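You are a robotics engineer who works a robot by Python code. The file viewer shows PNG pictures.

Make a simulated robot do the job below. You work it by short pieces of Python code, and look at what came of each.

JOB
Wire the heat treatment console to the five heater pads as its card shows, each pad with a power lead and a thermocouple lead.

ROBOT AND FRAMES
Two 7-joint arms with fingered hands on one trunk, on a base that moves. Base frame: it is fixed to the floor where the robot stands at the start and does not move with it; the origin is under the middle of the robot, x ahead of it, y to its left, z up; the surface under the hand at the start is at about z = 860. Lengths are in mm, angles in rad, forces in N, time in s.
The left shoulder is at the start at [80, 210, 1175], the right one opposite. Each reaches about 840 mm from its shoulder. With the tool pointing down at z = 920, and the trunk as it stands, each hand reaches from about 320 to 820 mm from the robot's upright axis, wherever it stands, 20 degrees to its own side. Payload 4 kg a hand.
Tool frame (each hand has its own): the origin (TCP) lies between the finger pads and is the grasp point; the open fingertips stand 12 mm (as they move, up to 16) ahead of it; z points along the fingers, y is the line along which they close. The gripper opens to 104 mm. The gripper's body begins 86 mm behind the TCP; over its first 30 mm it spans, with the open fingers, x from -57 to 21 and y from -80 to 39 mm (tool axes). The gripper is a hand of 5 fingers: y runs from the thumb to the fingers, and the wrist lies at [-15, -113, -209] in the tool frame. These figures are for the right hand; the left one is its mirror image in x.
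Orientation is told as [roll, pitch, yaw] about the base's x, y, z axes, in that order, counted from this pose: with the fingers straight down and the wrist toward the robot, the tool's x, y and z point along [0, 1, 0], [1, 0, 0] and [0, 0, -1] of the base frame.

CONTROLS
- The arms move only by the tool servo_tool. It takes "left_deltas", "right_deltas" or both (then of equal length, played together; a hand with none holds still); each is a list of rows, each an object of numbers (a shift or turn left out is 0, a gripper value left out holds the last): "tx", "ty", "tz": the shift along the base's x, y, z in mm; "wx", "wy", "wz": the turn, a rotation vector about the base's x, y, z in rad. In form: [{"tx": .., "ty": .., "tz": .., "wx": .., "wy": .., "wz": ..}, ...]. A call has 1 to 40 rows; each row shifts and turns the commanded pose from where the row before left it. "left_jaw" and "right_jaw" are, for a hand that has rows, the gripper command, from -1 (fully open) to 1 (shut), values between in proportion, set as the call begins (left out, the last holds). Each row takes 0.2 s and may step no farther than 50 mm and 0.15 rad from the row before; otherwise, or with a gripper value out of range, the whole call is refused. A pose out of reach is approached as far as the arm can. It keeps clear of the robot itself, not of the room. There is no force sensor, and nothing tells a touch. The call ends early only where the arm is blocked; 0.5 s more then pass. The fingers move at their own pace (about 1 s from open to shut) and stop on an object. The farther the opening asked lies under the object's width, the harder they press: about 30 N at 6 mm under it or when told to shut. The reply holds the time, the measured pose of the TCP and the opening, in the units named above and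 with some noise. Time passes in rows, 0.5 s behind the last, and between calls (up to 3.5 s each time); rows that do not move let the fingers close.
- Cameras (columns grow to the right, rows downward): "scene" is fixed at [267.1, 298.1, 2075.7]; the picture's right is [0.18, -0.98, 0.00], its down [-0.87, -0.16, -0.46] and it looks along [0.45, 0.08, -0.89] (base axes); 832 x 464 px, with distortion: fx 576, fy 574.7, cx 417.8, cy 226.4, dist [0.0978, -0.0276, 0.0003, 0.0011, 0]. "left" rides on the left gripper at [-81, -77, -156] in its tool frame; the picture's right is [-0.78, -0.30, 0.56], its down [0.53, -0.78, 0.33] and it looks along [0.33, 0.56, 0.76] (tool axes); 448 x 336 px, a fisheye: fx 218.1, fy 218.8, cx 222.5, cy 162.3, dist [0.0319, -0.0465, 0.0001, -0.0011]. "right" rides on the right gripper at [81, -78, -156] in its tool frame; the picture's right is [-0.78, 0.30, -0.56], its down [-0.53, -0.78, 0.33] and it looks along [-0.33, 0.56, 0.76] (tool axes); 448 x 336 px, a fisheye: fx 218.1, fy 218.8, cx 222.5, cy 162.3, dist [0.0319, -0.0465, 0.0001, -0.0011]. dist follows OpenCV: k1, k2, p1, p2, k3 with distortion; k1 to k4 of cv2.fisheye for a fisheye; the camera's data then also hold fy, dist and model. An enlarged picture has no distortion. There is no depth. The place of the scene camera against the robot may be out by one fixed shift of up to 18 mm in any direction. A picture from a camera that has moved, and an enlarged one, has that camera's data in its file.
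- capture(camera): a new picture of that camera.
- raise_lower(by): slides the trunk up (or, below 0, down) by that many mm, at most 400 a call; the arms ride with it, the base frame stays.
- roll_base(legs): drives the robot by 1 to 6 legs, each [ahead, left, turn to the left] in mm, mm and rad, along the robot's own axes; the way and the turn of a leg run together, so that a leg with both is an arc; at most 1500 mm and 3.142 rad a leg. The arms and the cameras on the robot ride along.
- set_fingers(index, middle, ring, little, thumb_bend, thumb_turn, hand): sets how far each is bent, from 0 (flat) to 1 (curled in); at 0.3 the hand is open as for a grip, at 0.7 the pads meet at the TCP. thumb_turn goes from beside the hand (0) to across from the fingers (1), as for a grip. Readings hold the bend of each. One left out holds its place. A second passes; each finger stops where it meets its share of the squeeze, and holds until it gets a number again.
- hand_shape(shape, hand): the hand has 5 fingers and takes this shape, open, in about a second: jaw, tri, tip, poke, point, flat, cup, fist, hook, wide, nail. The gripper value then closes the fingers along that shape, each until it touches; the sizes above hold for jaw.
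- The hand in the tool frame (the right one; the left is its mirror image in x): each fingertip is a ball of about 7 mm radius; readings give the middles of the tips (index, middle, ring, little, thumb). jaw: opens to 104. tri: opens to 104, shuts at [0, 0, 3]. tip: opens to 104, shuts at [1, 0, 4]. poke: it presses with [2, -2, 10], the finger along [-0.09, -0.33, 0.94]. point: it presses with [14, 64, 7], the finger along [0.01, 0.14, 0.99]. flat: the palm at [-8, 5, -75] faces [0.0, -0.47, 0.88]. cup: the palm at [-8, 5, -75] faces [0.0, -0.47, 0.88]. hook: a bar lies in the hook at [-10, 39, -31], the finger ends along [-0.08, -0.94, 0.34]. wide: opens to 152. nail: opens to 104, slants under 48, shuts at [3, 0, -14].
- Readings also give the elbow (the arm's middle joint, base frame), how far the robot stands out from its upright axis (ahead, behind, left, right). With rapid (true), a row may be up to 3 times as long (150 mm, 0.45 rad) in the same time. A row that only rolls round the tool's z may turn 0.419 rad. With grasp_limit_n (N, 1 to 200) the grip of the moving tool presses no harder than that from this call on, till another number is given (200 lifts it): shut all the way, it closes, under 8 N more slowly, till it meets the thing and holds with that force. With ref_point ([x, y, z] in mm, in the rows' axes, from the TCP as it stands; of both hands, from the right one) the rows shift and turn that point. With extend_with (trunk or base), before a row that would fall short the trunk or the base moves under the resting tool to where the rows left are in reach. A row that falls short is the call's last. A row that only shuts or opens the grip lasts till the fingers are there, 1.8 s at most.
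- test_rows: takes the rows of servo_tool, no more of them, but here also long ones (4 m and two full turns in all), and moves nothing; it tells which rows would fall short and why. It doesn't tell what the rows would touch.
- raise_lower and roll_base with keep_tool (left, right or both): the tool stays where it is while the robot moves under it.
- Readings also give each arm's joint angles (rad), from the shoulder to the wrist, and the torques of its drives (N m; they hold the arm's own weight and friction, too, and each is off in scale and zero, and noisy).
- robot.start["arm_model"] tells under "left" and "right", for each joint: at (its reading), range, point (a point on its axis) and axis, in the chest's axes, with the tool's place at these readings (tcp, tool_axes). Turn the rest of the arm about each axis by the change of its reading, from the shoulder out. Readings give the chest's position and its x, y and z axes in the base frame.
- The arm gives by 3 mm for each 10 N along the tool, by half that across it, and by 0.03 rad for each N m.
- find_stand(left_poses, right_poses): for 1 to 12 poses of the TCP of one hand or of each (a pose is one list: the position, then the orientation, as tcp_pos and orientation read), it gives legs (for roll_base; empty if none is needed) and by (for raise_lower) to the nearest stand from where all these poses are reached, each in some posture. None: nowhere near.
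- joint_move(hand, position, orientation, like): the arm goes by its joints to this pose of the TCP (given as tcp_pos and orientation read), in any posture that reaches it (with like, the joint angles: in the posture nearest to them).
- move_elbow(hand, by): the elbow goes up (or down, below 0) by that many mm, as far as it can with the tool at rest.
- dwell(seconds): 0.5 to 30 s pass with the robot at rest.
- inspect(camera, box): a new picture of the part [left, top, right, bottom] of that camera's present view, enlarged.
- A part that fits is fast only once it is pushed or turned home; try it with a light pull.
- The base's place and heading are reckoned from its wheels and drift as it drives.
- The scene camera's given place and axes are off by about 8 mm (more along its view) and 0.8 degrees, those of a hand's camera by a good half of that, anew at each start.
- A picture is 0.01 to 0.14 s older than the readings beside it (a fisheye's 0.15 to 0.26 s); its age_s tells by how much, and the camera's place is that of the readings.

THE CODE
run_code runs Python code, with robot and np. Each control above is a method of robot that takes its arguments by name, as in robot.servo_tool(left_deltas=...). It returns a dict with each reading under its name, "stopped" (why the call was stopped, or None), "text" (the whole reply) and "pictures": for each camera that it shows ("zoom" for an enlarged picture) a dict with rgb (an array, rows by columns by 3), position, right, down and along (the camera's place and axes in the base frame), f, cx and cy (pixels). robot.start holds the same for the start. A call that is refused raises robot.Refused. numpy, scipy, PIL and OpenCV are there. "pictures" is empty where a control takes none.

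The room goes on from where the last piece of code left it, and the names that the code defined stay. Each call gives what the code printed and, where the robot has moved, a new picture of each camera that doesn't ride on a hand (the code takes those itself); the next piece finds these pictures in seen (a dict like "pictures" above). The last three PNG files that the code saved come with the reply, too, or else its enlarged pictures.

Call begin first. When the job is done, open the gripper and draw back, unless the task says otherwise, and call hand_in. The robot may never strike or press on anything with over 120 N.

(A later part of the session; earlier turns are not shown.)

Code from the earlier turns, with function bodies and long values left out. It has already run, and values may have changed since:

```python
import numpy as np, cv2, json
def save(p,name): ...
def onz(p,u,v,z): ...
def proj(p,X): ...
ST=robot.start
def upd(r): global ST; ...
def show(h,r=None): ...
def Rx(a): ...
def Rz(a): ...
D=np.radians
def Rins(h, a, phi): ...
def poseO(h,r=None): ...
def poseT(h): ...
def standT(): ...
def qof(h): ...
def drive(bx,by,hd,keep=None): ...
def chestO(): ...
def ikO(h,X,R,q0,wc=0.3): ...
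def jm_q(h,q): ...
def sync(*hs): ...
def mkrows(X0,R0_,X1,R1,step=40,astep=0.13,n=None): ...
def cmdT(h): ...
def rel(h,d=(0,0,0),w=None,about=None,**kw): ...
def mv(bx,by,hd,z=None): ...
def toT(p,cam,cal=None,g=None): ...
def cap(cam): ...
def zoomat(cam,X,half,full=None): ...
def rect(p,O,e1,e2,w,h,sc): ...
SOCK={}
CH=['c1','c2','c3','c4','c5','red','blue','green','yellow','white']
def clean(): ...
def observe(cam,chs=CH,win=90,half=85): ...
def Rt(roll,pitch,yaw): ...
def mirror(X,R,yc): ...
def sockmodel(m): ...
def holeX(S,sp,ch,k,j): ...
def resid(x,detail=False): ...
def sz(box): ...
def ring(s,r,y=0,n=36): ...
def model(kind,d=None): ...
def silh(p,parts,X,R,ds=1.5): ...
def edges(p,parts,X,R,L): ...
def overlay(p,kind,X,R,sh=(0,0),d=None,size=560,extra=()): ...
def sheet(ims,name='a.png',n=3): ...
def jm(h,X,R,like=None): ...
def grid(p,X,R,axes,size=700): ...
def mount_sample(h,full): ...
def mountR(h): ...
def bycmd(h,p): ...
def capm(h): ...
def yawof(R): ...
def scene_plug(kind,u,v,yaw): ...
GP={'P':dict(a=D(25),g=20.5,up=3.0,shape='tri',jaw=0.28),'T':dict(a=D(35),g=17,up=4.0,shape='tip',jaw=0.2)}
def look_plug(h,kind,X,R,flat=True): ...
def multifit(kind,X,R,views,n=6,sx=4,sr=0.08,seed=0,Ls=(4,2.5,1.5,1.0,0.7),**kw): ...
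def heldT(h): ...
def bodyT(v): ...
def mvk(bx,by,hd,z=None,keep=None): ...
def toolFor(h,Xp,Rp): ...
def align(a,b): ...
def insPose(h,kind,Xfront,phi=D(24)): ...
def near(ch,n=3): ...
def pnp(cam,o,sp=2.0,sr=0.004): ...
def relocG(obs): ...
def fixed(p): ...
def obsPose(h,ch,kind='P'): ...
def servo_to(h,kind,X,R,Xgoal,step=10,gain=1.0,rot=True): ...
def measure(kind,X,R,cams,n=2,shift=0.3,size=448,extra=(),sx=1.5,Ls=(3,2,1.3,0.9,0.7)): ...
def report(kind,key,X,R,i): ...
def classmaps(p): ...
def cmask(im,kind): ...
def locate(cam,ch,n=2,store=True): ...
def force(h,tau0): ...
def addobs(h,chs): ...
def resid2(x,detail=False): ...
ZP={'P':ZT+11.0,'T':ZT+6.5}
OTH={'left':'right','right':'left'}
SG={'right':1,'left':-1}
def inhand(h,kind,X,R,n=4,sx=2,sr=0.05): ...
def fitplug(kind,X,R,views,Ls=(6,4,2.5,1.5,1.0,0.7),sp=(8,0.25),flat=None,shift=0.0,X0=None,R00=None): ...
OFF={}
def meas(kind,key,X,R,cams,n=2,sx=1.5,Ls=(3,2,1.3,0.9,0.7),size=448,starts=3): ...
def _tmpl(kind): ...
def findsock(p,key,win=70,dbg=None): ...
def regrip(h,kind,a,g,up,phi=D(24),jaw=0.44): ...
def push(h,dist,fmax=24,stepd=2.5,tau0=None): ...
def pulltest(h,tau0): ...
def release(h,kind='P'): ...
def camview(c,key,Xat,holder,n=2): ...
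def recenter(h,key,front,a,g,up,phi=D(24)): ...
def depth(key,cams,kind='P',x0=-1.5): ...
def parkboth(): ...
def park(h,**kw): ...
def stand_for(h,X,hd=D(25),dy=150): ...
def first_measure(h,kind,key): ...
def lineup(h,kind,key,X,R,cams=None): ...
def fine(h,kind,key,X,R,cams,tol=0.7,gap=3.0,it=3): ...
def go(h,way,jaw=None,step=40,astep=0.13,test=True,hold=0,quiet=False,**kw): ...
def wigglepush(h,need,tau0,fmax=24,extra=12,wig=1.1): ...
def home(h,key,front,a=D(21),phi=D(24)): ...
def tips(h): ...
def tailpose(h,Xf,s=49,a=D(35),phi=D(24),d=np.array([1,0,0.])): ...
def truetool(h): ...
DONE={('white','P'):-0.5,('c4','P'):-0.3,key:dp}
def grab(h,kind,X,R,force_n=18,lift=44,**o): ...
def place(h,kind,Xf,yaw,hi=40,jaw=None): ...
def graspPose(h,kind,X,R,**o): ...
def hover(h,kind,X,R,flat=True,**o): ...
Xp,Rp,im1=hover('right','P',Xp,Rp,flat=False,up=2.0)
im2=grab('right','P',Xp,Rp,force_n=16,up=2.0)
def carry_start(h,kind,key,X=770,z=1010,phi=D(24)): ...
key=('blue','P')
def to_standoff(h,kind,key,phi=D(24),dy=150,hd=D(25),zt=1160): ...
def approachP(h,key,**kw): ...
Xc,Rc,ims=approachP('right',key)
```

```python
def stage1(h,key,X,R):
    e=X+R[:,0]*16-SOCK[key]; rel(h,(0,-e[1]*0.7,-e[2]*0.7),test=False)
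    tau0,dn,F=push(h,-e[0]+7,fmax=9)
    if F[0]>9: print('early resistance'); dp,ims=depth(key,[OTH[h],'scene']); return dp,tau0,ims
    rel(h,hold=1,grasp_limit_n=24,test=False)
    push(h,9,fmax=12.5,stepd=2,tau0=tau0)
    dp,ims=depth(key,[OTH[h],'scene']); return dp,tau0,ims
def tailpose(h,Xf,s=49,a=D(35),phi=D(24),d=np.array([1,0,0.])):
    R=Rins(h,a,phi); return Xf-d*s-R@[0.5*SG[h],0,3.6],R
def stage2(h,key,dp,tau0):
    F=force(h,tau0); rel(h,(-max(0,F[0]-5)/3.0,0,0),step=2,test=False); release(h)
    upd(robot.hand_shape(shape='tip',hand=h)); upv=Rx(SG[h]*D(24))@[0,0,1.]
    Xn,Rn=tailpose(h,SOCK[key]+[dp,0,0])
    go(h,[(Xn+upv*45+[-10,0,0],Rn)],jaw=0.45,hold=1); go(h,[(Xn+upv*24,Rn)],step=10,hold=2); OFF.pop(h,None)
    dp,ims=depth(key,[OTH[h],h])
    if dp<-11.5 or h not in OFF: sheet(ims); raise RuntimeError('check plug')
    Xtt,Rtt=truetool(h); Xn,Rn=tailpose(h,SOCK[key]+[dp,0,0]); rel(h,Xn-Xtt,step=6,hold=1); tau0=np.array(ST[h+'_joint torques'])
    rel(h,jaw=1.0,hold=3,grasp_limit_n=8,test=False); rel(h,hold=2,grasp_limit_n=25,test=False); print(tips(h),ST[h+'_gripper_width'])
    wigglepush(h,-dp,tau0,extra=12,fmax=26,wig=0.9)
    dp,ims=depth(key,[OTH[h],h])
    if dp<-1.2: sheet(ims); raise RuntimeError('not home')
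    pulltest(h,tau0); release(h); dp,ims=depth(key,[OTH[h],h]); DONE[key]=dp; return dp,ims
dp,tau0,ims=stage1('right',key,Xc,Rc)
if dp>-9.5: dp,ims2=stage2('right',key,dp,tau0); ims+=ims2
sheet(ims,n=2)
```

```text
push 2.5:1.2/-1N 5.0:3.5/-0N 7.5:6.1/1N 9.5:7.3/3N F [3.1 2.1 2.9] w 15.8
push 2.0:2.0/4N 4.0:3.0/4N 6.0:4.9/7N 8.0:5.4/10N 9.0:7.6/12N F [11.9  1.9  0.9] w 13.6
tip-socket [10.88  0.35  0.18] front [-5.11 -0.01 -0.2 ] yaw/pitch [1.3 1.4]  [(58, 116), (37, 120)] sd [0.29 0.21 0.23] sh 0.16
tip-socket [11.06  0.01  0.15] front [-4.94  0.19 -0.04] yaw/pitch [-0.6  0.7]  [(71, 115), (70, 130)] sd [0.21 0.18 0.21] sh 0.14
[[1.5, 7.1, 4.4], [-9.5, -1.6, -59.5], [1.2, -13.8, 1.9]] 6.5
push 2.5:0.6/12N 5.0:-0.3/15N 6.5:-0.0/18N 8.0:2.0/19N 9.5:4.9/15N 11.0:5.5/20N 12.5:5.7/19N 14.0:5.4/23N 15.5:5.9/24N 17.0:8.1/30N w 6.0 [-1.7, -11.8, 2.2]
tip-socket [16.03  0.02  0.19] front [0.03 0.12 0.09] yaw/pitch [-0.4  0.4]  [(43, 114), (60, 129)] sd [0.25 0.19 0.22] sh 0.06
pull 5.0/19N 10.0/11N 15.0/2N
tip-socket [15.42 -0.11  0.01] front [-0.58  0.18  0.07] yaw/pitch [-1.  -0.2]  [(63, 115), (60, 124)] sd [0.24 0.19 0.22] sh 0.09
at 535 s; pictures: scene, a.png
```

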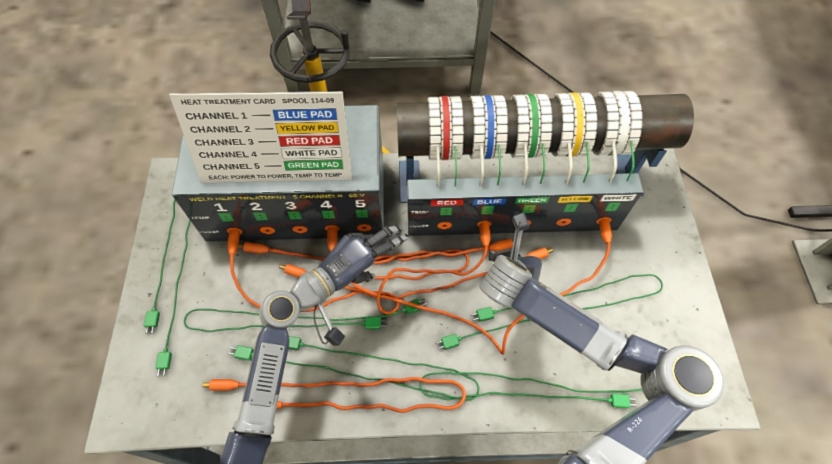

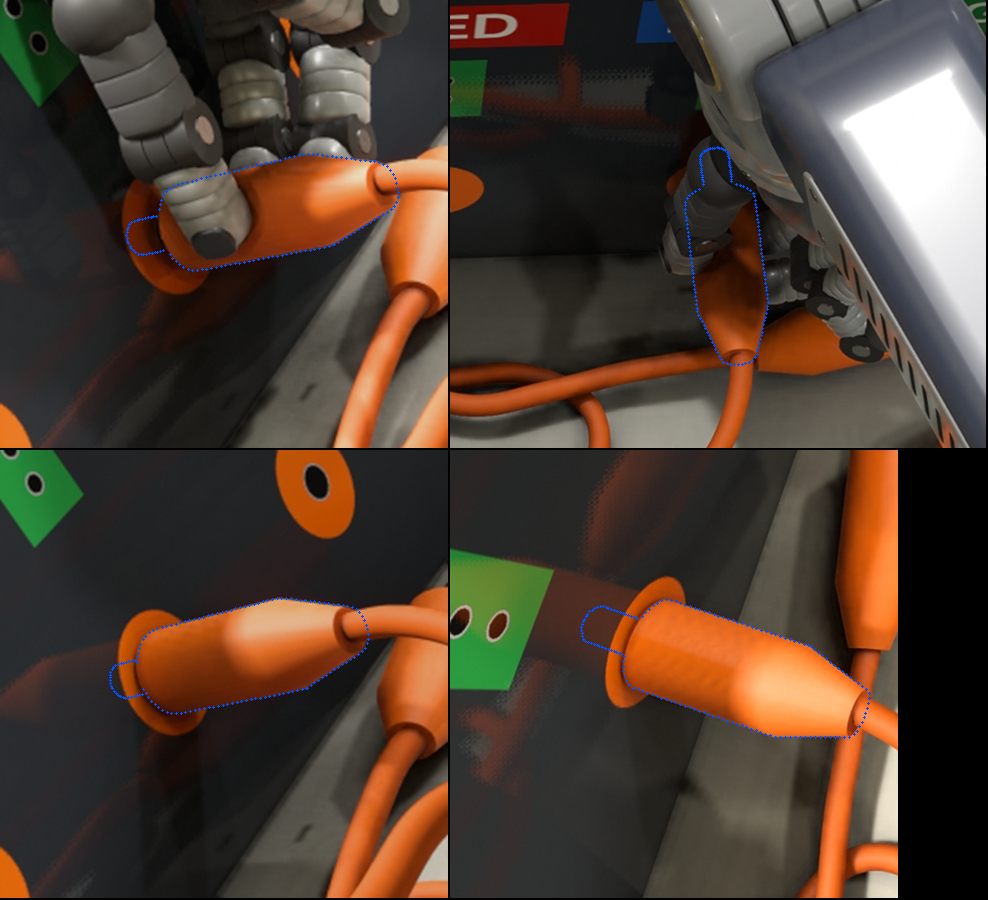

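```python
def pulltest(h,tau0):
    log=[]; F=force(h,tau0); tot=0
    for k in range(9):
        d=float(np.clip((F[0]+4.5)/2.6,1.2,5)); rel(h,(-d,0,0),step=2,test=False); tot+=d; F=force(h,tau0); log.append('%.1f/%.0fN'%(tot,F[0]))
        if F[0]<-3 or tot>19: break
    print('pull',' '.join(log)); rel(h,(1.5,0,0),test=False)
def wigglepush(h,need,tau0,fmax=24,extra=12,wig=1.1):
    X0m=poseT(h)[0]; done=0; log=[]; k=0; off=np.zeros(3); s=SG[h]
    pat=[(0,s*wig,0),(0,-s*wig*0.6,0),(0,s*0.3,wig),(0,s*0.3,-wig)]; F=force(h,tau0); th=fmax/2.1
    while done<need+extra:
        d=2.5 if F[0]<th else 1.5; new=np.array(pat[k%4]) if F[0]>th else off; k+=F[0]>th
        rel(h,np.array([d,0,0])+new-off,step=1.6,test=False); off=new; done+=d; F=force(h,tau0); tr=poseT(h)[0][0]-X0m[0]; log.append('%.1f:%.1f/%.0fN'%(done,tr,F[0]))
        if F[0]>fmax+3 or (F[0]>fmax*0.75 and tr>need+0.2 and k>=3): break
    rel(h,-off,test=False); print('push',' '.join(log),'w',ST[h+'_gripper_width'],ST[h+'_fingertips'][4]); return F
parkboth()
GP['P'].update(a=D(17),g=21,up=1.0,jaw=0.38)
mvk(160,-180,D(-25),1160); save(sz([400,200,640,335]),'b.png')
Xp,Rp,im0=scene_plug('P',539,255,-70); sheet([im0])
```

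```text
tracking error right [ 1.614  5.844 -0.9  ]
stand [ 159.887 -176.881   -0.444 1159.8  ]
scene plug [877.023 -80.659 871.578] -71.36350603764112 [(114, 124)]
at 550 s; pictures: scene, b.png, a.png
```

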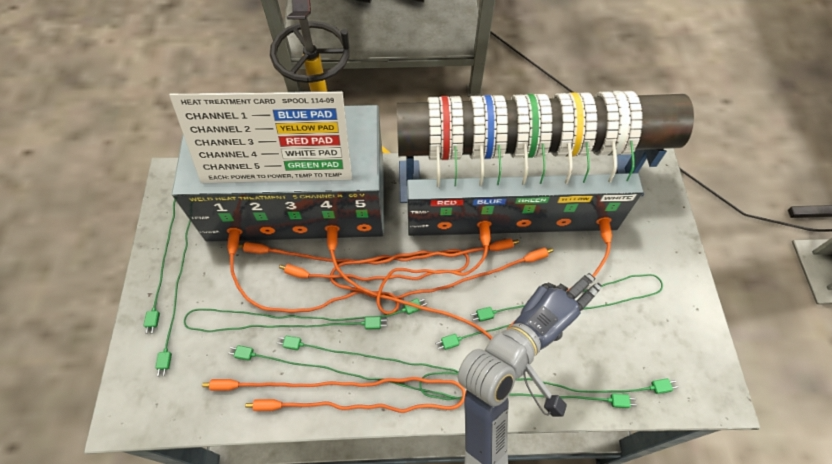

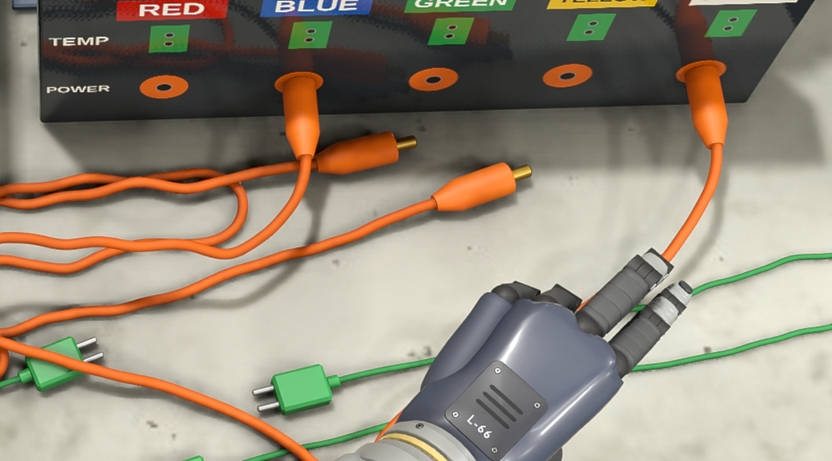

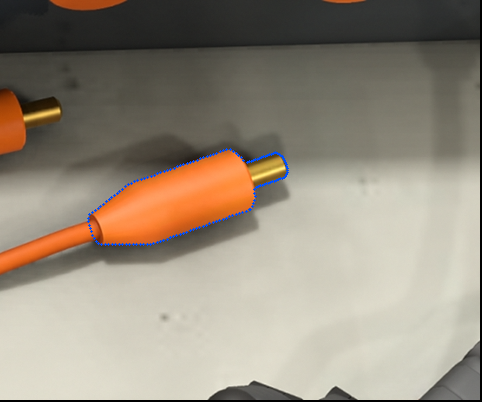

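```python
def reloc_now(h,y):
    ch=min(CH,key=lambda c:abs(SOCK[c,'P'][1]-y)); capm(h); o=observe(h,near(ch,4),win=100)
    if len(o)>=4: relocG([(h,o)])
    else: print('reloc: too few',len(o))
reloc_now('left',-100)
Xp,Rp,im1=hover('left','P',Xp,Rp); show('left')
im2=grab('left','P',Xp,Rp,force_n=16); sheet([im1,im2])
```

```text
reloc [-0.025 -4.204  3.281] [7] cost 0.8
hover [-1.036 13.626 -0.046] 1.3 [(76, 135)]
hover2 [-0.187  1.248 -0.001] [(92, 135)] at [875.8   -65.786 871.531] [ 0.341 -0.94   0.001]
left tcp [863.9, 105.1, 901.3] ori [-0.298, 0.003, 0.533] w 31.8 q [1.011, 0.895, -0.922, 1.466, 0.468, -1.344, 0.874]
down [ 0.433 -0.28   1.185] [-0.721  0.138 -3.319]
w 15.8 [-0.193 -0.367  1.285]
tips [[-9.1, 14.7, 4.2], [9.2, 15.2, 4.3], [-0.6, -15.5, 2.9]]
in hand [-16.7   0.2  10.2] dir [-0.97  -0.035  0.242] tilt 14.0 moved [-0.5  2.  -2.8] [(91, 133)] w 14.7
at 563 s; pictures: scene, a.png
```

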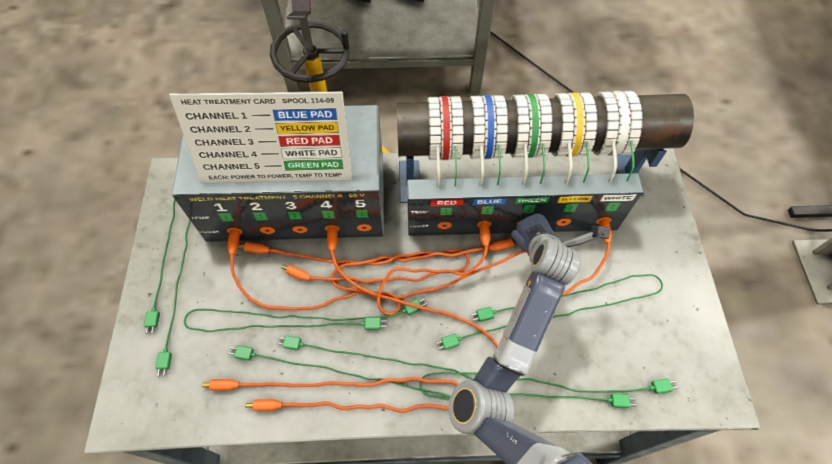

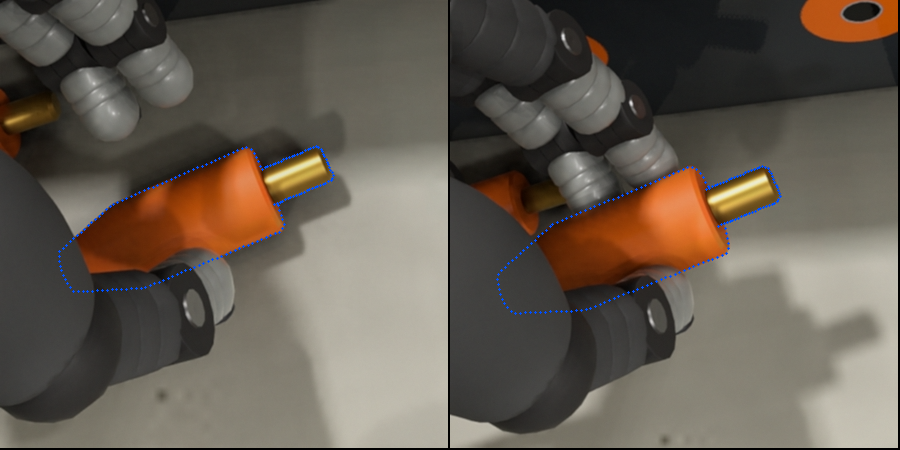

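```python
_mvk=mvk
def mvk(bx,by,hd,z=None,keep=None):
    kw={} if keep is None else {'keep_tool':keep}
    if z is not None and z>standT()[3]+8: upd(robot.raise_lower(by=float(z-standT()[3]),**kw))
    drive(bx,by,hd,keep)
    if z is not None and z<standT()[3]-8: upd(robot.raise_lower(by=float(z-standT()[3]),**kw))
    upd(robot.dwell(seconds=0.8)); sync(); OFF.clear(); print('stand',np.round(standT(),3))
key=('green','P')
rel('left',(-40,0,40),step=20,hold=2); reloc_now('left',-100)
carry_start('left','P',key,X=800,z=975)
Xc,Rc,ims=approachP('left',key); sheet(ims)
```

```text
reloc [ 0.026  0.721 -2.631] [8] cost 4.2
q [ 1.042  1.349 -1.262  1.405  0.979 -1.854  2.379]
reloc [-0.004 -1.562  2.88 ] [8] cost 1.7
in hand [-16.4  -0.2  11.8] dir [-0.957 -0.064  0.285] tilt 16.5 moved [ 0.1 -1.  -1.4] [(91, 133)] w 14.4
tip-socket [-78.26  -0.4   26.78] front [-94.25   0.14  27.09] yaw/pitch [-1.9 -1.1]  [(90, 133), (100, 136), (0, 121)] sd [0.19 0.22 0.26] sh 0.21
   sig [('left', 0.25), ('right', 0.25), ('scene', 0.25)]
tip-socket [-41.25  -0.99   1.78] front [-57.25  -0.88   1.79] yaw/pitch [-0.4 -0. ]  [(90, 133), (84, 126), (0, 122)] sd [0.2  0.22 0.27] sh 0.15
   sig [('left', 0.25), ('right', 0.25), ('scene', 0.25)]
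tip-socket [-5.32 -0.55 -0.02] front [-21.31  -0.53   0.17] yaw/pitch [-0.1 -0.7]  [(62, 132), (54, 117), (0, 119)] sd [0.7  0.74 0.49] sh 1.48
   sig [('left', 1.2), ('right', 0.25), ('scene', 0.25)]
camera at full depth X 958 z 1108
at 577 s; pictures: scene, a.png
```

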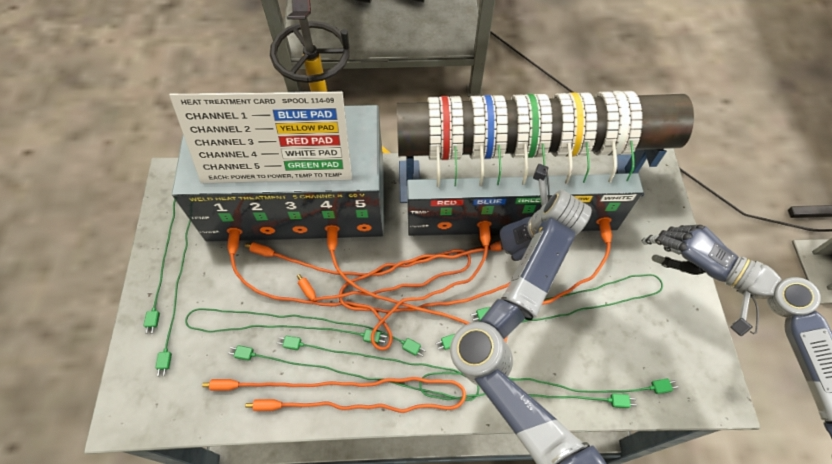

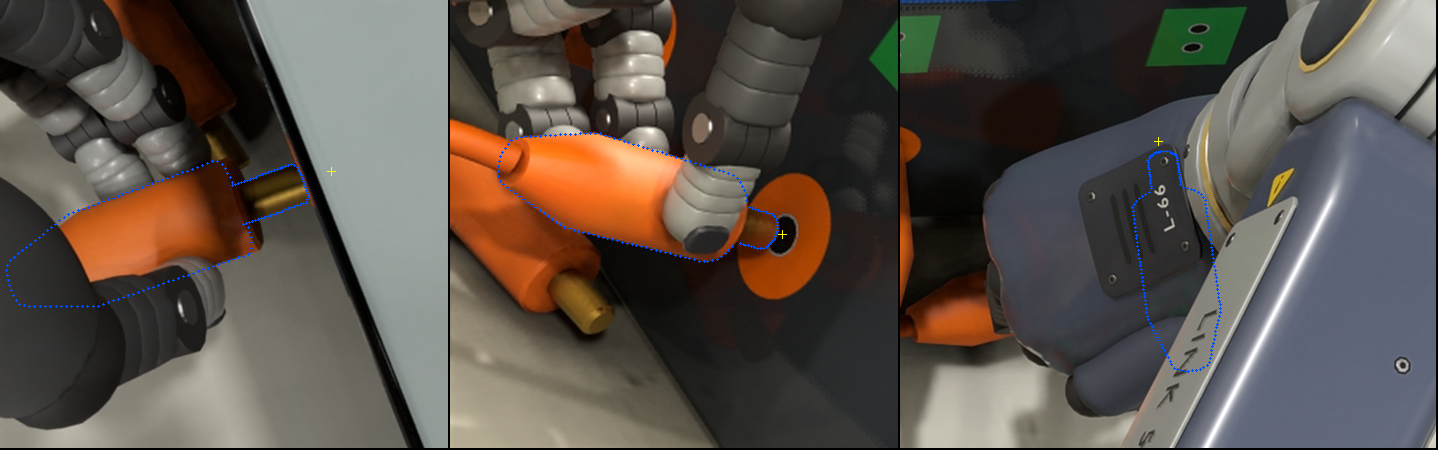

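```python
dp,tau0,ims=stage1('left',key,Xc,Rc)
if dp>-9.5: dp,ims2=stage2('left',key,dp,tau0); ims+=ims2
sheet(ims,n=2)
```

```text
push 2.5:2.1/3N 5.0:5.3/2N 7.5:7.1/2N 10.0:9.2/4N 12.3:9.9/7N F [ 6.7 -0.9 -0.4] w 14.5
push 2.0:2.1/10N 4.0:6.3/8N 6.0:8.7/11N 8.0:8.4/14N F [13.9 -0.4 -2.1] w 14.3
tip-socket [ 9.49  0.01 -0.12] front [-6.51 -0.01  0.07] yaw/pitch [ 0.1 -0.7]  [(59, 114), (0, 119)] sd [0.74 0.28 0.23] sh 0.04
tip-socket [10.42 -0.43  0.18] front [-5.57  0.21 -0.09] yaw/pitch [-2.3  1. ]  [(70, 117), (73, 130)] sd [0.28 0.23 0.21] sh 0.49
[[-0.1, 11.2, 3.8], [7.5, -1.7, -59.3], [0.1, -9.8, 1.7]] 7.8
push 2.5:0.6/9N 5.0:-0.2/13N 6.5:0.2/15N 8.0:2.5/18N 9.5:1.8/20N 11.0:3.7/22N 12.5:6.5/19N 14.0:6.8/21N w 7.7 [1.9, -9.4, 1.6]
tip-socket [16.13 -0.37  0.48] front [0.14 0.03 0.05] yaw/pitch [-1.4  1.5]  [(45, 115), (63, 130)] sd [0.31 0.23 0.22] sh 0.33
pull 5.0/11N 10.0/-1N 11.3/-6N
tip-socket [15.75 -0.37  0.19] front [-0.25  0.04 -0.01] yaw/pitch [-1.5  0.7]  [(62, 116), (70, 126)] sd [0.22 0.18 0.22] sh 0.15
at 608 s; pictures: scene, a.png
```

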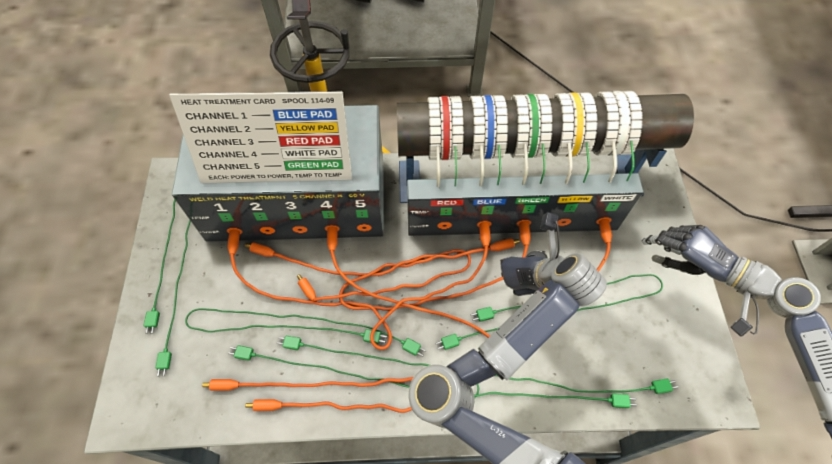

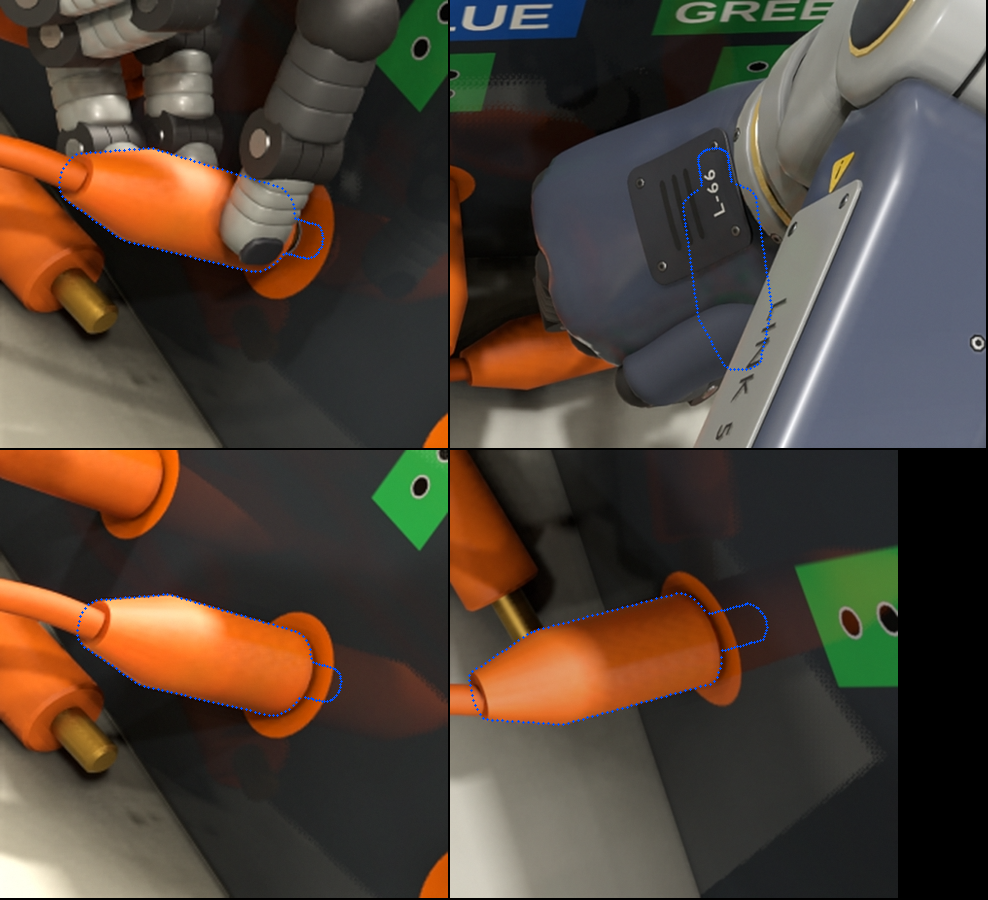

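```python
parkboth(); zA=sz([330,215,550,360]); save(zA,'a.png'); zB=sz([215,215,435,360]); save(zB,'b.png')
```

```text
at 619 s; pictures: scene, a.png, b.png
```

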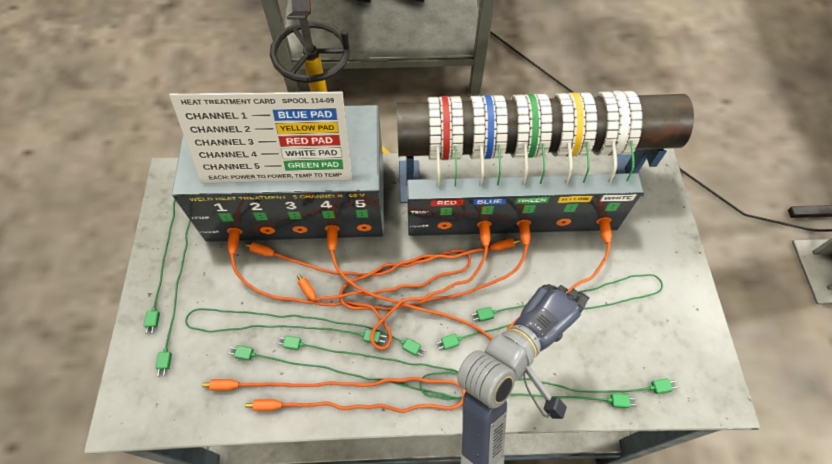

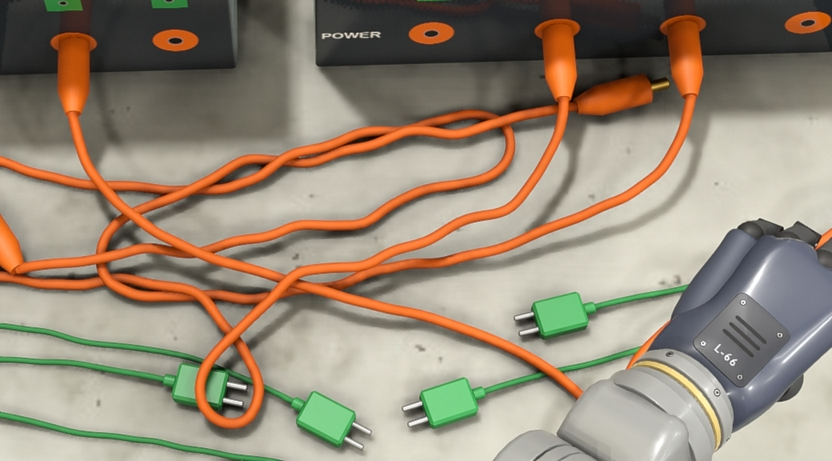

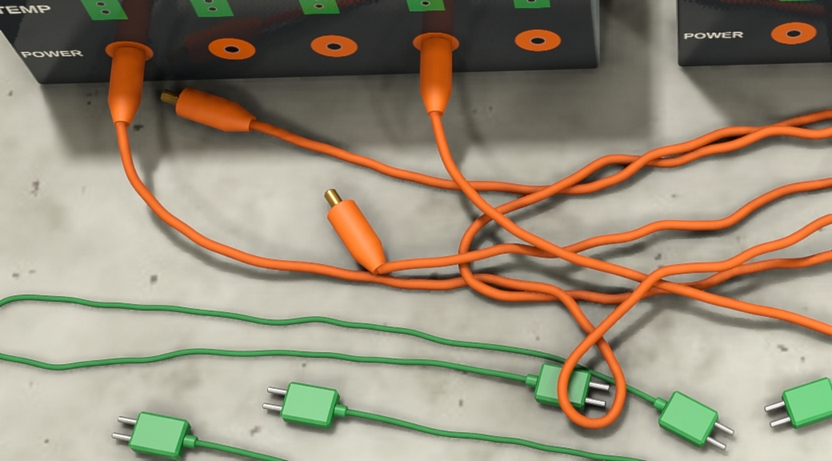

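```python
for nm,uv,zz in [('tail',(578,103),871.6),('s1',(545,108),871),('s2',(525,113),871),('s3',(500,121),871),('s4',(470,130),868),('s5',(420,131),870),('s6',(330,147),868),('s7',(250,158),870),('loopapex',(511,140),864),('o4',(475,114),864),('bluecab',(562,125),903),('bluecab2',(545,165),890)]: print(nm,onz(zA,*uv,zz))
if ST['left_shape']!='tip': upd(robot.hand_shape(shape='tip',hand='left'))
mvk(160,0,D(-20),1160)
Rg=Rz(D(-72))@Rins('left',D(30),0)
go('left',[([850,110,1000],Rg)],jaw=0.62); go('left',[([862,105,935],Rg)],hold=2); reloc_now('left',100)
z=zoomat('left',[885,85,870],75); Xs=[onz(zA,*uv,871) for uv in [(578,103),(545,108),(525,113),(500,121)]]
im=cv2.resize(z['rgb'],(896,896)); zf=fixed(z)
for X_ in Xs: cv2.drawMarker(im,tuple((proj(zf,X_)[0]*2).astype(int).tolist()),(0,0,255),cv2.MARKER_CROSS,12,2)
sheet([im]); print(tips('left'))
```

```text
tail [892.393  44.028 871.6  ]
s1 [889.452  68.137 871.   ]
s2 [885.933  82.9   871.   ]
s3 [880.162 101.395 871.   ]
s4 [875.13  123.147 868.   ]
s5 [874.576 159.26  870.   ]
s6 [865.001 224.141 868.   ]
s7 [857.365 281.311 870.   ]
loopapex [868.117  93.793 864.   ]
o4 [889.603 118.271 864.   ]
bluecab [860.735  62.02  903.   ]
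bluecab2 [836.384  74.703 890.   ]
stand [ 159.481   -1.293   -0.352 1161.   ]
reloc [ 0.003  0.394 -4.905] [9] cost 4.9
[[-0.1, 16.5, 4.3], [9.0, -3.8, -47.5], [0.5, -18.6, 3.3]]
at 626 s; pictures: scene, a.png
```

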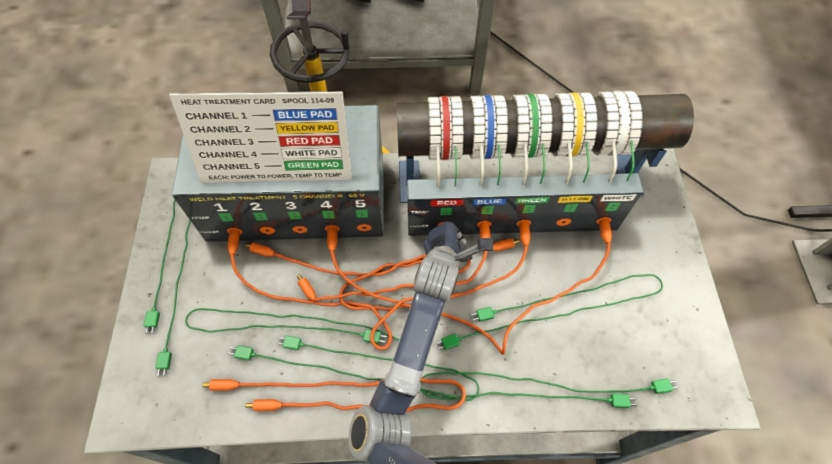

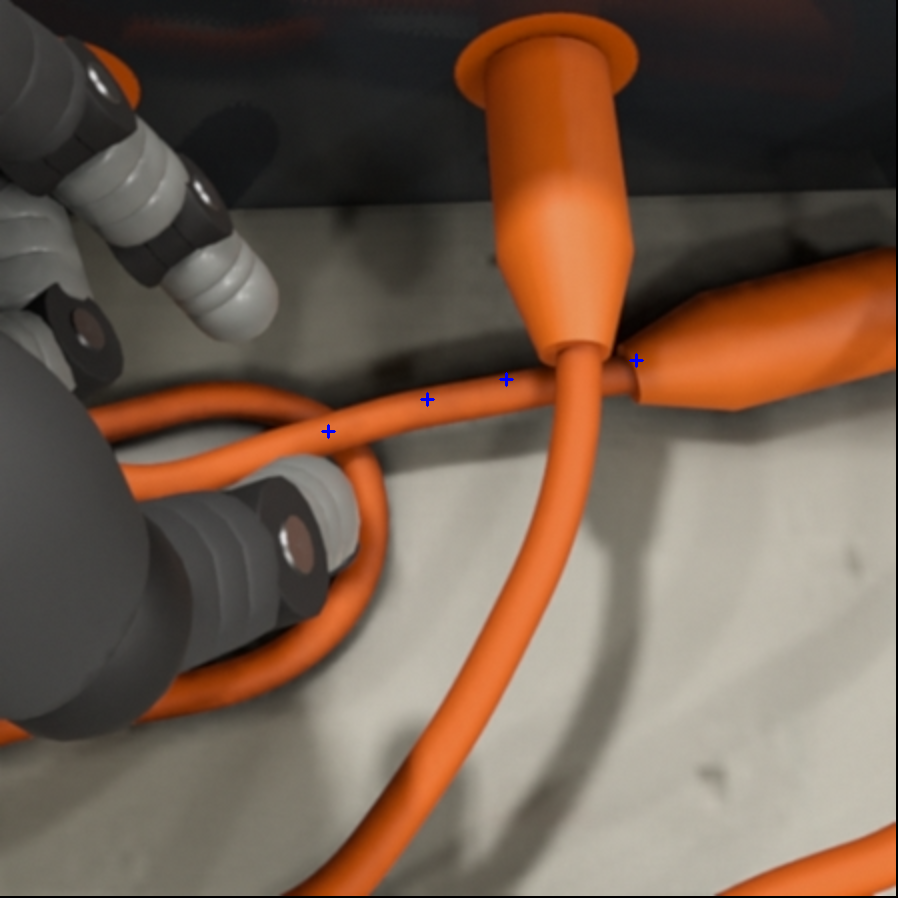

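```python
Rg=Rz(D(-78))@Rins('left',D(30),0); P0=np.array([884.5,88,873.])
go('left',[(P0+[0,6,45],Rg)],jaw=0.66,step=15); go('left',[(P0+[0,0,8],Rg)],step=10); tau0=np.array(ST['left_joint torques']); go('left',[(P0,Rg)],step=4,hold=1); print(force('left',tau0),poseT('left')[0]-P0)
i0=zoomat('left',[885,85,870],60)['rgb']
rel('left',jaw=1.0,hold=3,grasp_limit_n=10); print(tips('left'),ST['left_gripper_width'])
rel('left',(-3,15,10),step=6); rel('left',(-8,75,8),step=12,hold=1); print(tips('left'),ST['left_gripper_width'],force('left',tau0))
sheet([i0,zoomat('left',[880,140,870],75)['rgb']])
```

```text
[-2.03   0.38  -0.362] [1.773 0.51  1.5  ]
[[-1.2, 6.5, 4.2], [9.2, -4.2, -54.0], [0.5, -10.3, 3.9]] 0.1
[[-1.2, 6.5, 4.2], [8.5, -1.6, -58.4], [0.5, -10.3, 3.9]] 0.1 [-2.679  0.777  0.338]
at 634 s; pictures: scene, a.png
```

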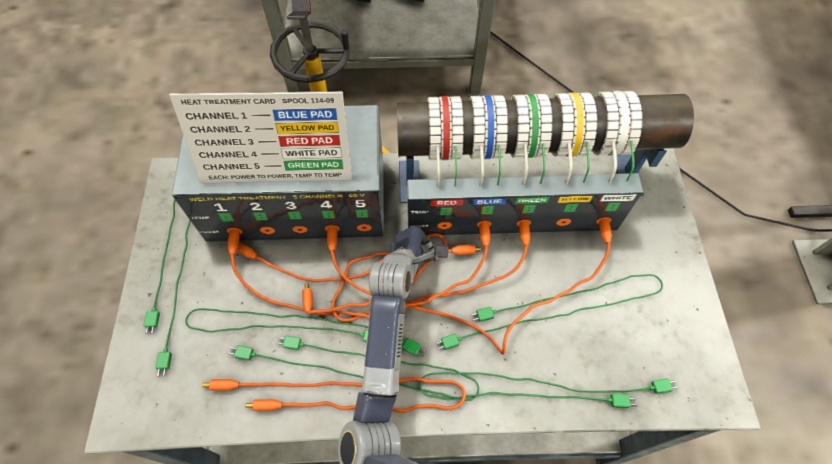

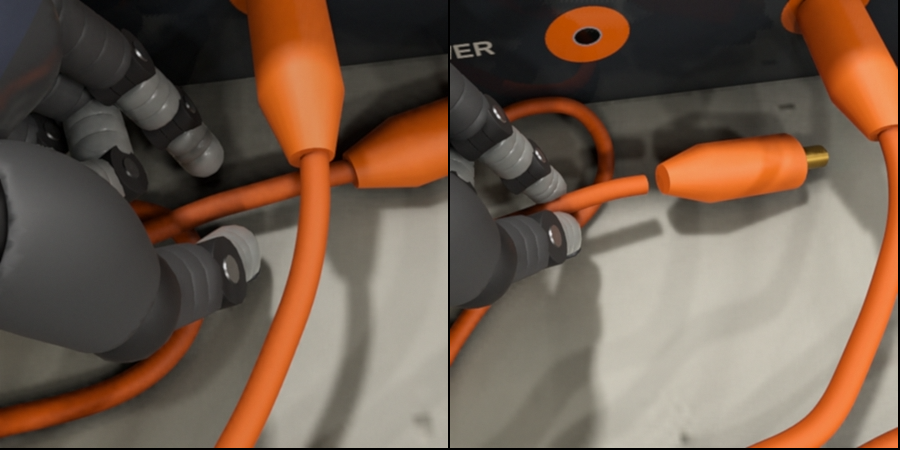

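```python
rel('left',(-25,5,12),step=10); rel('left',(-22,10,-22),step=8,hold=1); i0=zoomat('left',[850,140,870],75)['rgb']
rel('left',jaw=0.6,hold=3); rel('left',(0,0,70),step=12,hold=1); i1=zoomat('left',[850,140,870],85)['rgb']
rel('left',(-130,-170,90)); sheet([i0,i1],'b.png'); zA=sz([330,215,550,360]); save(zA,'a.png')
```

```text
at 642 s; pictures: scene, b.png, a.png
```

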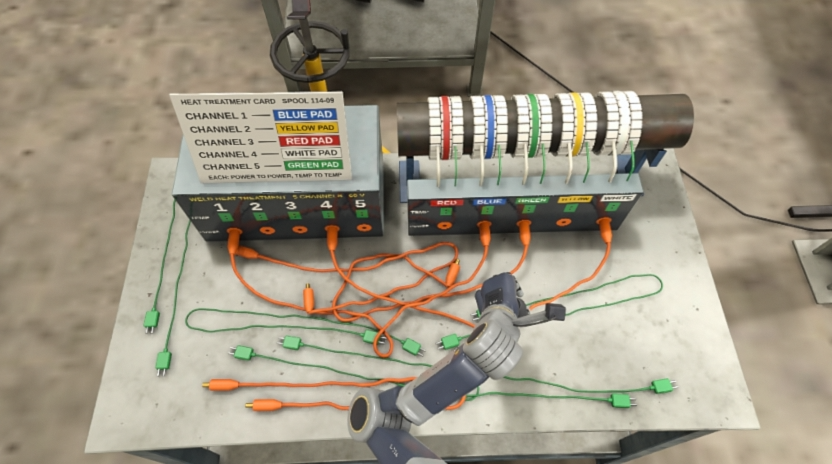

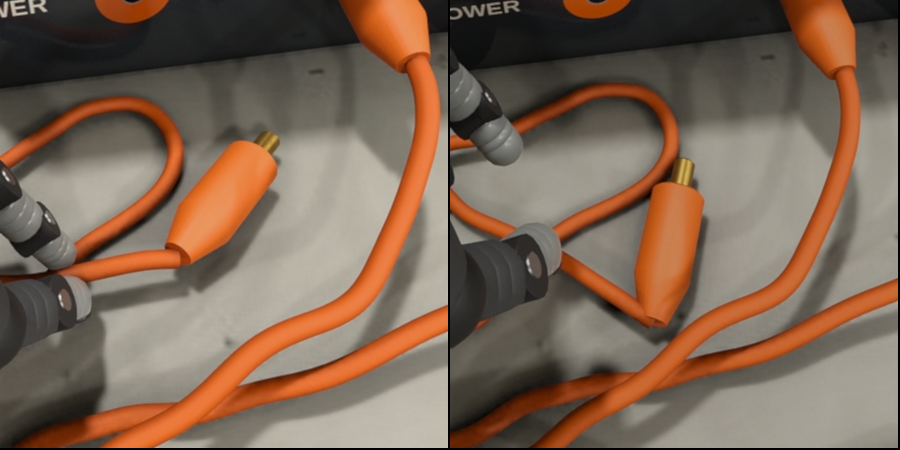

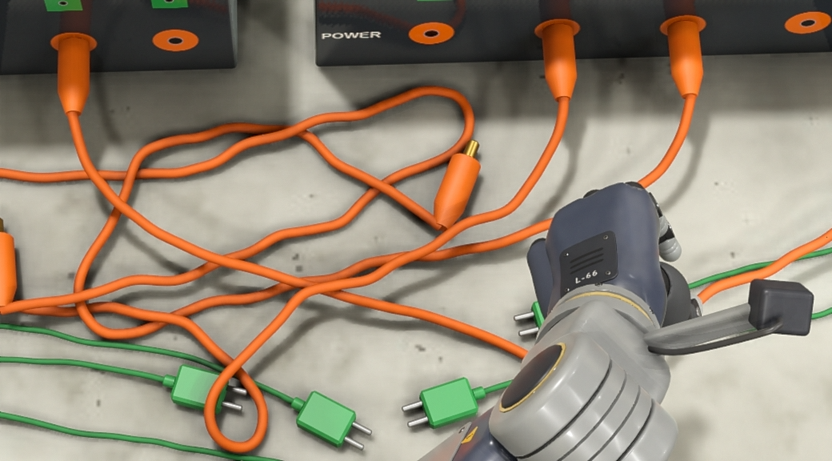

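```python
def scene_plugz(kind,z,uf,ur):
    """front and rear pixel in a scene zoom"""
    A=onz(z,*uf,ZP[kind]); B=onz(z,*ur,ZP[kind]); R=Rz(np.arctan2(A[1]-B[1],A[0]-B[0]))
    v=zoomat('scene',(A+B)/2,70); X,R,i=multifit(kind,A,R,[v],n=4,sx=3,flat=ZP[kind]); print('scene plug',X,np.degrees(yawof(R)),i['inl']); return X,R,overlay(v,kind,X,R,size=448)
Xp,Rp,im0=scene_plugz('P',zA,(467,156),(442,227))
GP['P'].update(a=D(18),g=21,up=1.0,jaw=0.42)
mvk(160,Xp[1]-150,D(-25),1160)
Xp,Rp,im1=hover('left','P',Xp,Rp); show('left'); sheet([im0,im1])
```

```text
scene plug [849.187 127.719 871.581] -23.253464161119293 [(94, 121)]
stand [ 158.869  -23.739   -0.437 1161.3  ]
hover [-0.197 -0.211 -0.022] -0.6 [(91, 136)]
hover2 [-0.729  0.681  0.079] [(85, 135)] at [848.262 128.189 871.638] [ 0.909 -0.416 -0.   ]
left tcp [783.5, 287.9, 903.0] ori [-0.315, -0.003, 1.366] w 29.5 q [1.007, 1.107, -1.299, 1.539, 0.358, -1.772, 1.95]
at 650 s; pictures: scene, a.png
```

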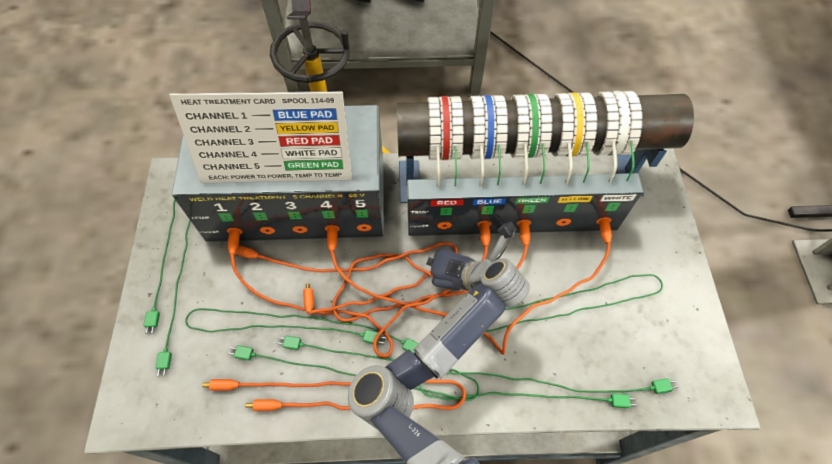

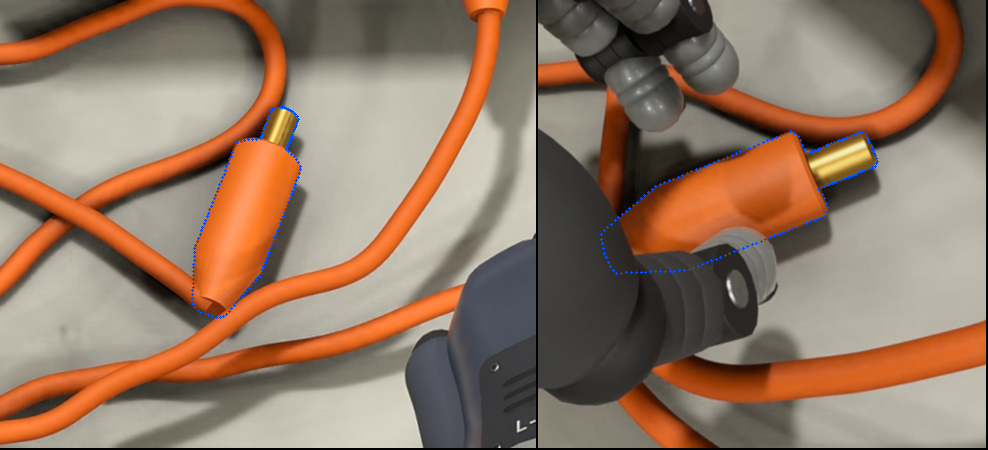

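```python
im2=grab('left','P',Xp,Rp,force_n=16); sheet([im2,cap('left')['rgb']])
```

```text
down [0.251 0.089 2.555] [-1.219 -0.521 -3.238]
w 15.4 [-0.259  0.093  2.155]
tips [[-10.0, 13.7, 3.9], [8.9, 14.8, 2.6], [1.2, -18.2, 2.8]]
in hand [-19.1  -1.7  12.7] dir [-0.943 -0.05   0.33 ] tilt 19.2 moved [ 0.3 -2.  -4.2] [(87, 134)] w 14.5
at 656 s; pictures: scene, a.png
```

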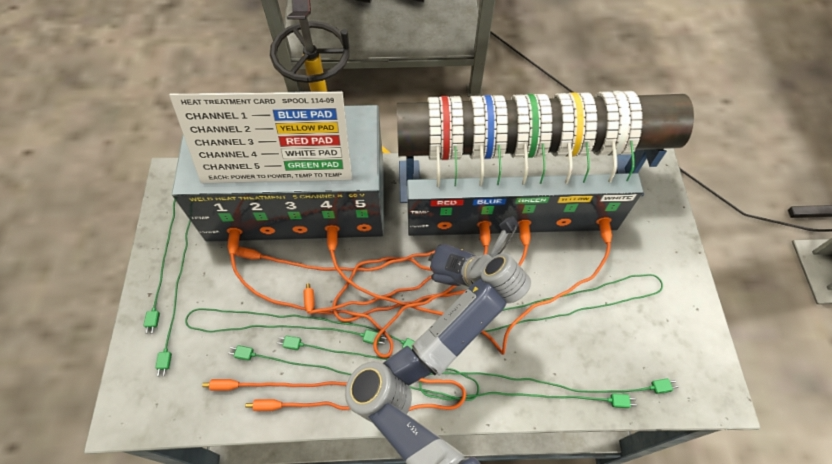

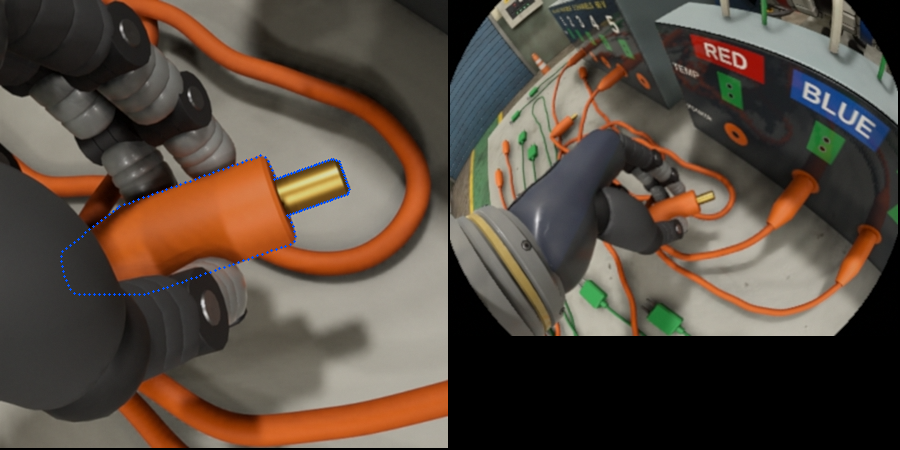

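```python
key=('c5','P'); carry_start('left','P',key,X=805,z=965)
Xc,Rc,ims=approachP('left',key); sheet(ims)
```

```text
stand [ 161.937  180.986   -0.441 1159.4  ]
q [ 1.044  1.243 -1.169  1.497  0.813 -1.908  2.414]
reloc [-0.007  0.187 -0.332] [7] cost 1.4
in hand [-19.3  -2.2  13.5] dir [-0.94  -0.052  0.338] tilt 19.8 moved [ 0.4 -0.7 -0.4] [(93, 135)] w 13.0
tip-socket [-81.48   2.29  27.7 ] front [-97.48   2.25  27.4 ] yaw/pitch [0.1 1.1]  [(90, 133), (91, 134), (0, 122)] sd [0.18 0.22 0.27] sh 0.1
   sig [('left', 0.25), ('right', 0.25), ('scene', 0.25)]
tip-socket [-42.97  -1.27   2.03] front [-58.97  -1.26   2.12] yaw/pitch [-0.  -0.3]  [(87, 135), (102, 124), (0, 121)] sd [0.2  0.22 0.27] sh 0.23
   sig [('left', 0.25), ('right', 0.25), ('scene', 0.25)]
tip-socket [-3.12 -0.66 -0.37] front [-19.12  -0.77  -0.21] yaw/pitch [ 0.4 -0.6]  [(68, 133), (65, 116), (0, 118)] sd [0.62 0.74 0.61] sh 2.18
   sig [('left', 1.2), ('right', 0.5), ('scene', 0.25)]
camera at full depth X 946 z 1109
tip-socket [-3.1   0.21 -0.12] front [-19.1    0.11   0.02] yaw/pitch [ 0.4 -0.5]  [(69, 133), (66, 116), (0, 118)] sd [0.6  0.73 0.6 ] sh 2.11
   sig [('left', 1.2), ('right', 0.5), ('scene', 0.25)]
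at 670 s; pictures: scene, a.png
```

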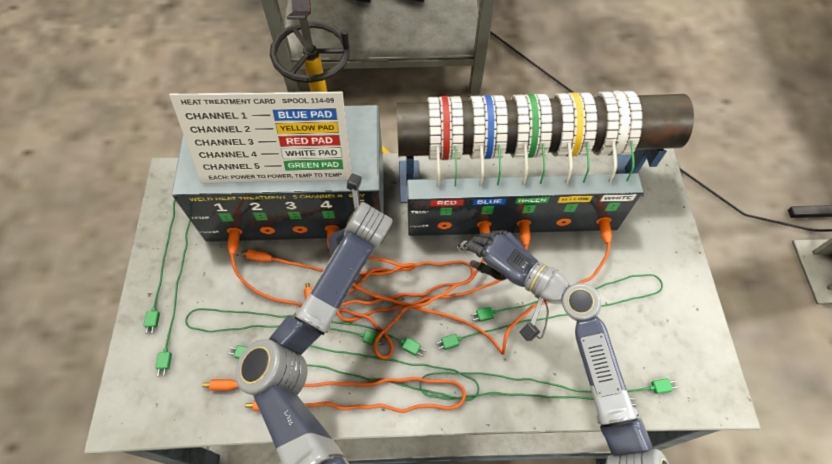

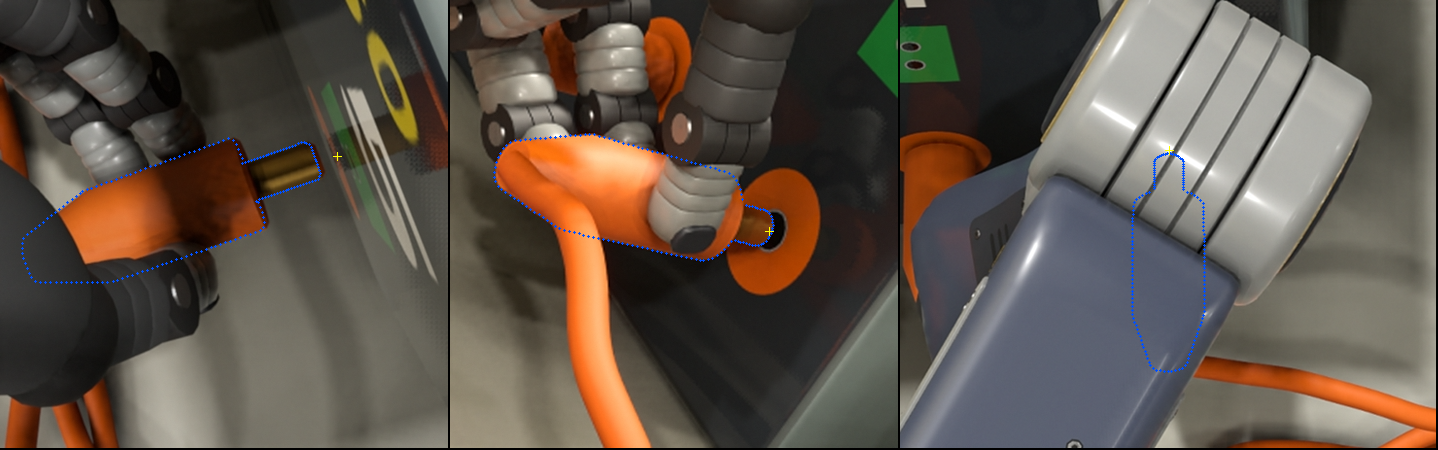

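```python
dp,tau0,ims=stage1('left',key,Xc,Rc)
if dp>-9.5: dp,ims2=stage2('left',key,dp,tau0); ims+=ims2
sheet(ims,n=2)
```

```text
push 2.5:3.3/0N 5.0:5.7/-0N 7.5:7.6/2N 10.0:9.0/7N 10.1:9.1/5N F [ 4.7 -0.1  0.4] w 13.8
push 2.0:0.4/9N 4.0:3.8/6N 6.0:3.4/9N 8.0:4.3/14N F [13.6 -0.8 -2.3] w 11.9
tip-socket [ 8.81  0.24 -0.22] front [-7.18  0.04  0.1 ] yaw/pitch [ 0.7 -1.2]  [(54, 114), (0, 118)] sd [0.89 0.29 0.27] sh 0.29
tip-socket [10.47 -0.26  0.2 ] front [-5.53  0.02  0.09] yaw/pitch [-1.   0.4]  [(61, 115), (78, 130)] sd [0.27 0.23 0.21] sh 0.1
[[-0.6, 8.9, 4.6], [7.8, -2.2, -58.5], [0.2, -13.8, 2.8]] 5.1
push 2.5:0.5/7N 5.0:1.6/15N 6.5:2.1/16N 8.0:2.5/19N 9.5:6.9/15N 11.0:7.0/16N 12.5:7.2/19N 14.0:6.7/24N w 5.0 [2.1, -13.2, 3.2]
tip-socket [16.39  0.03  0.32] front [0.39 0.02 0.14] yaw/pitch [0.1 0.7]  [(39, 113), (61, 130)] sd [0.3  0.23 0.22] sh 0.12
pull 5.0/12N 10.0/-1N 11.3/-6N
tip-socket [16.4   0.03  0.11] front [ 0.4  -0.04  0.13] yaw/pitch [ 0.2 -0.1]  [(49, 113), (67, 124)] sd [0.22 0.18 0.22] sh 0.09
at 702 s; pictures: scene, a.png
```

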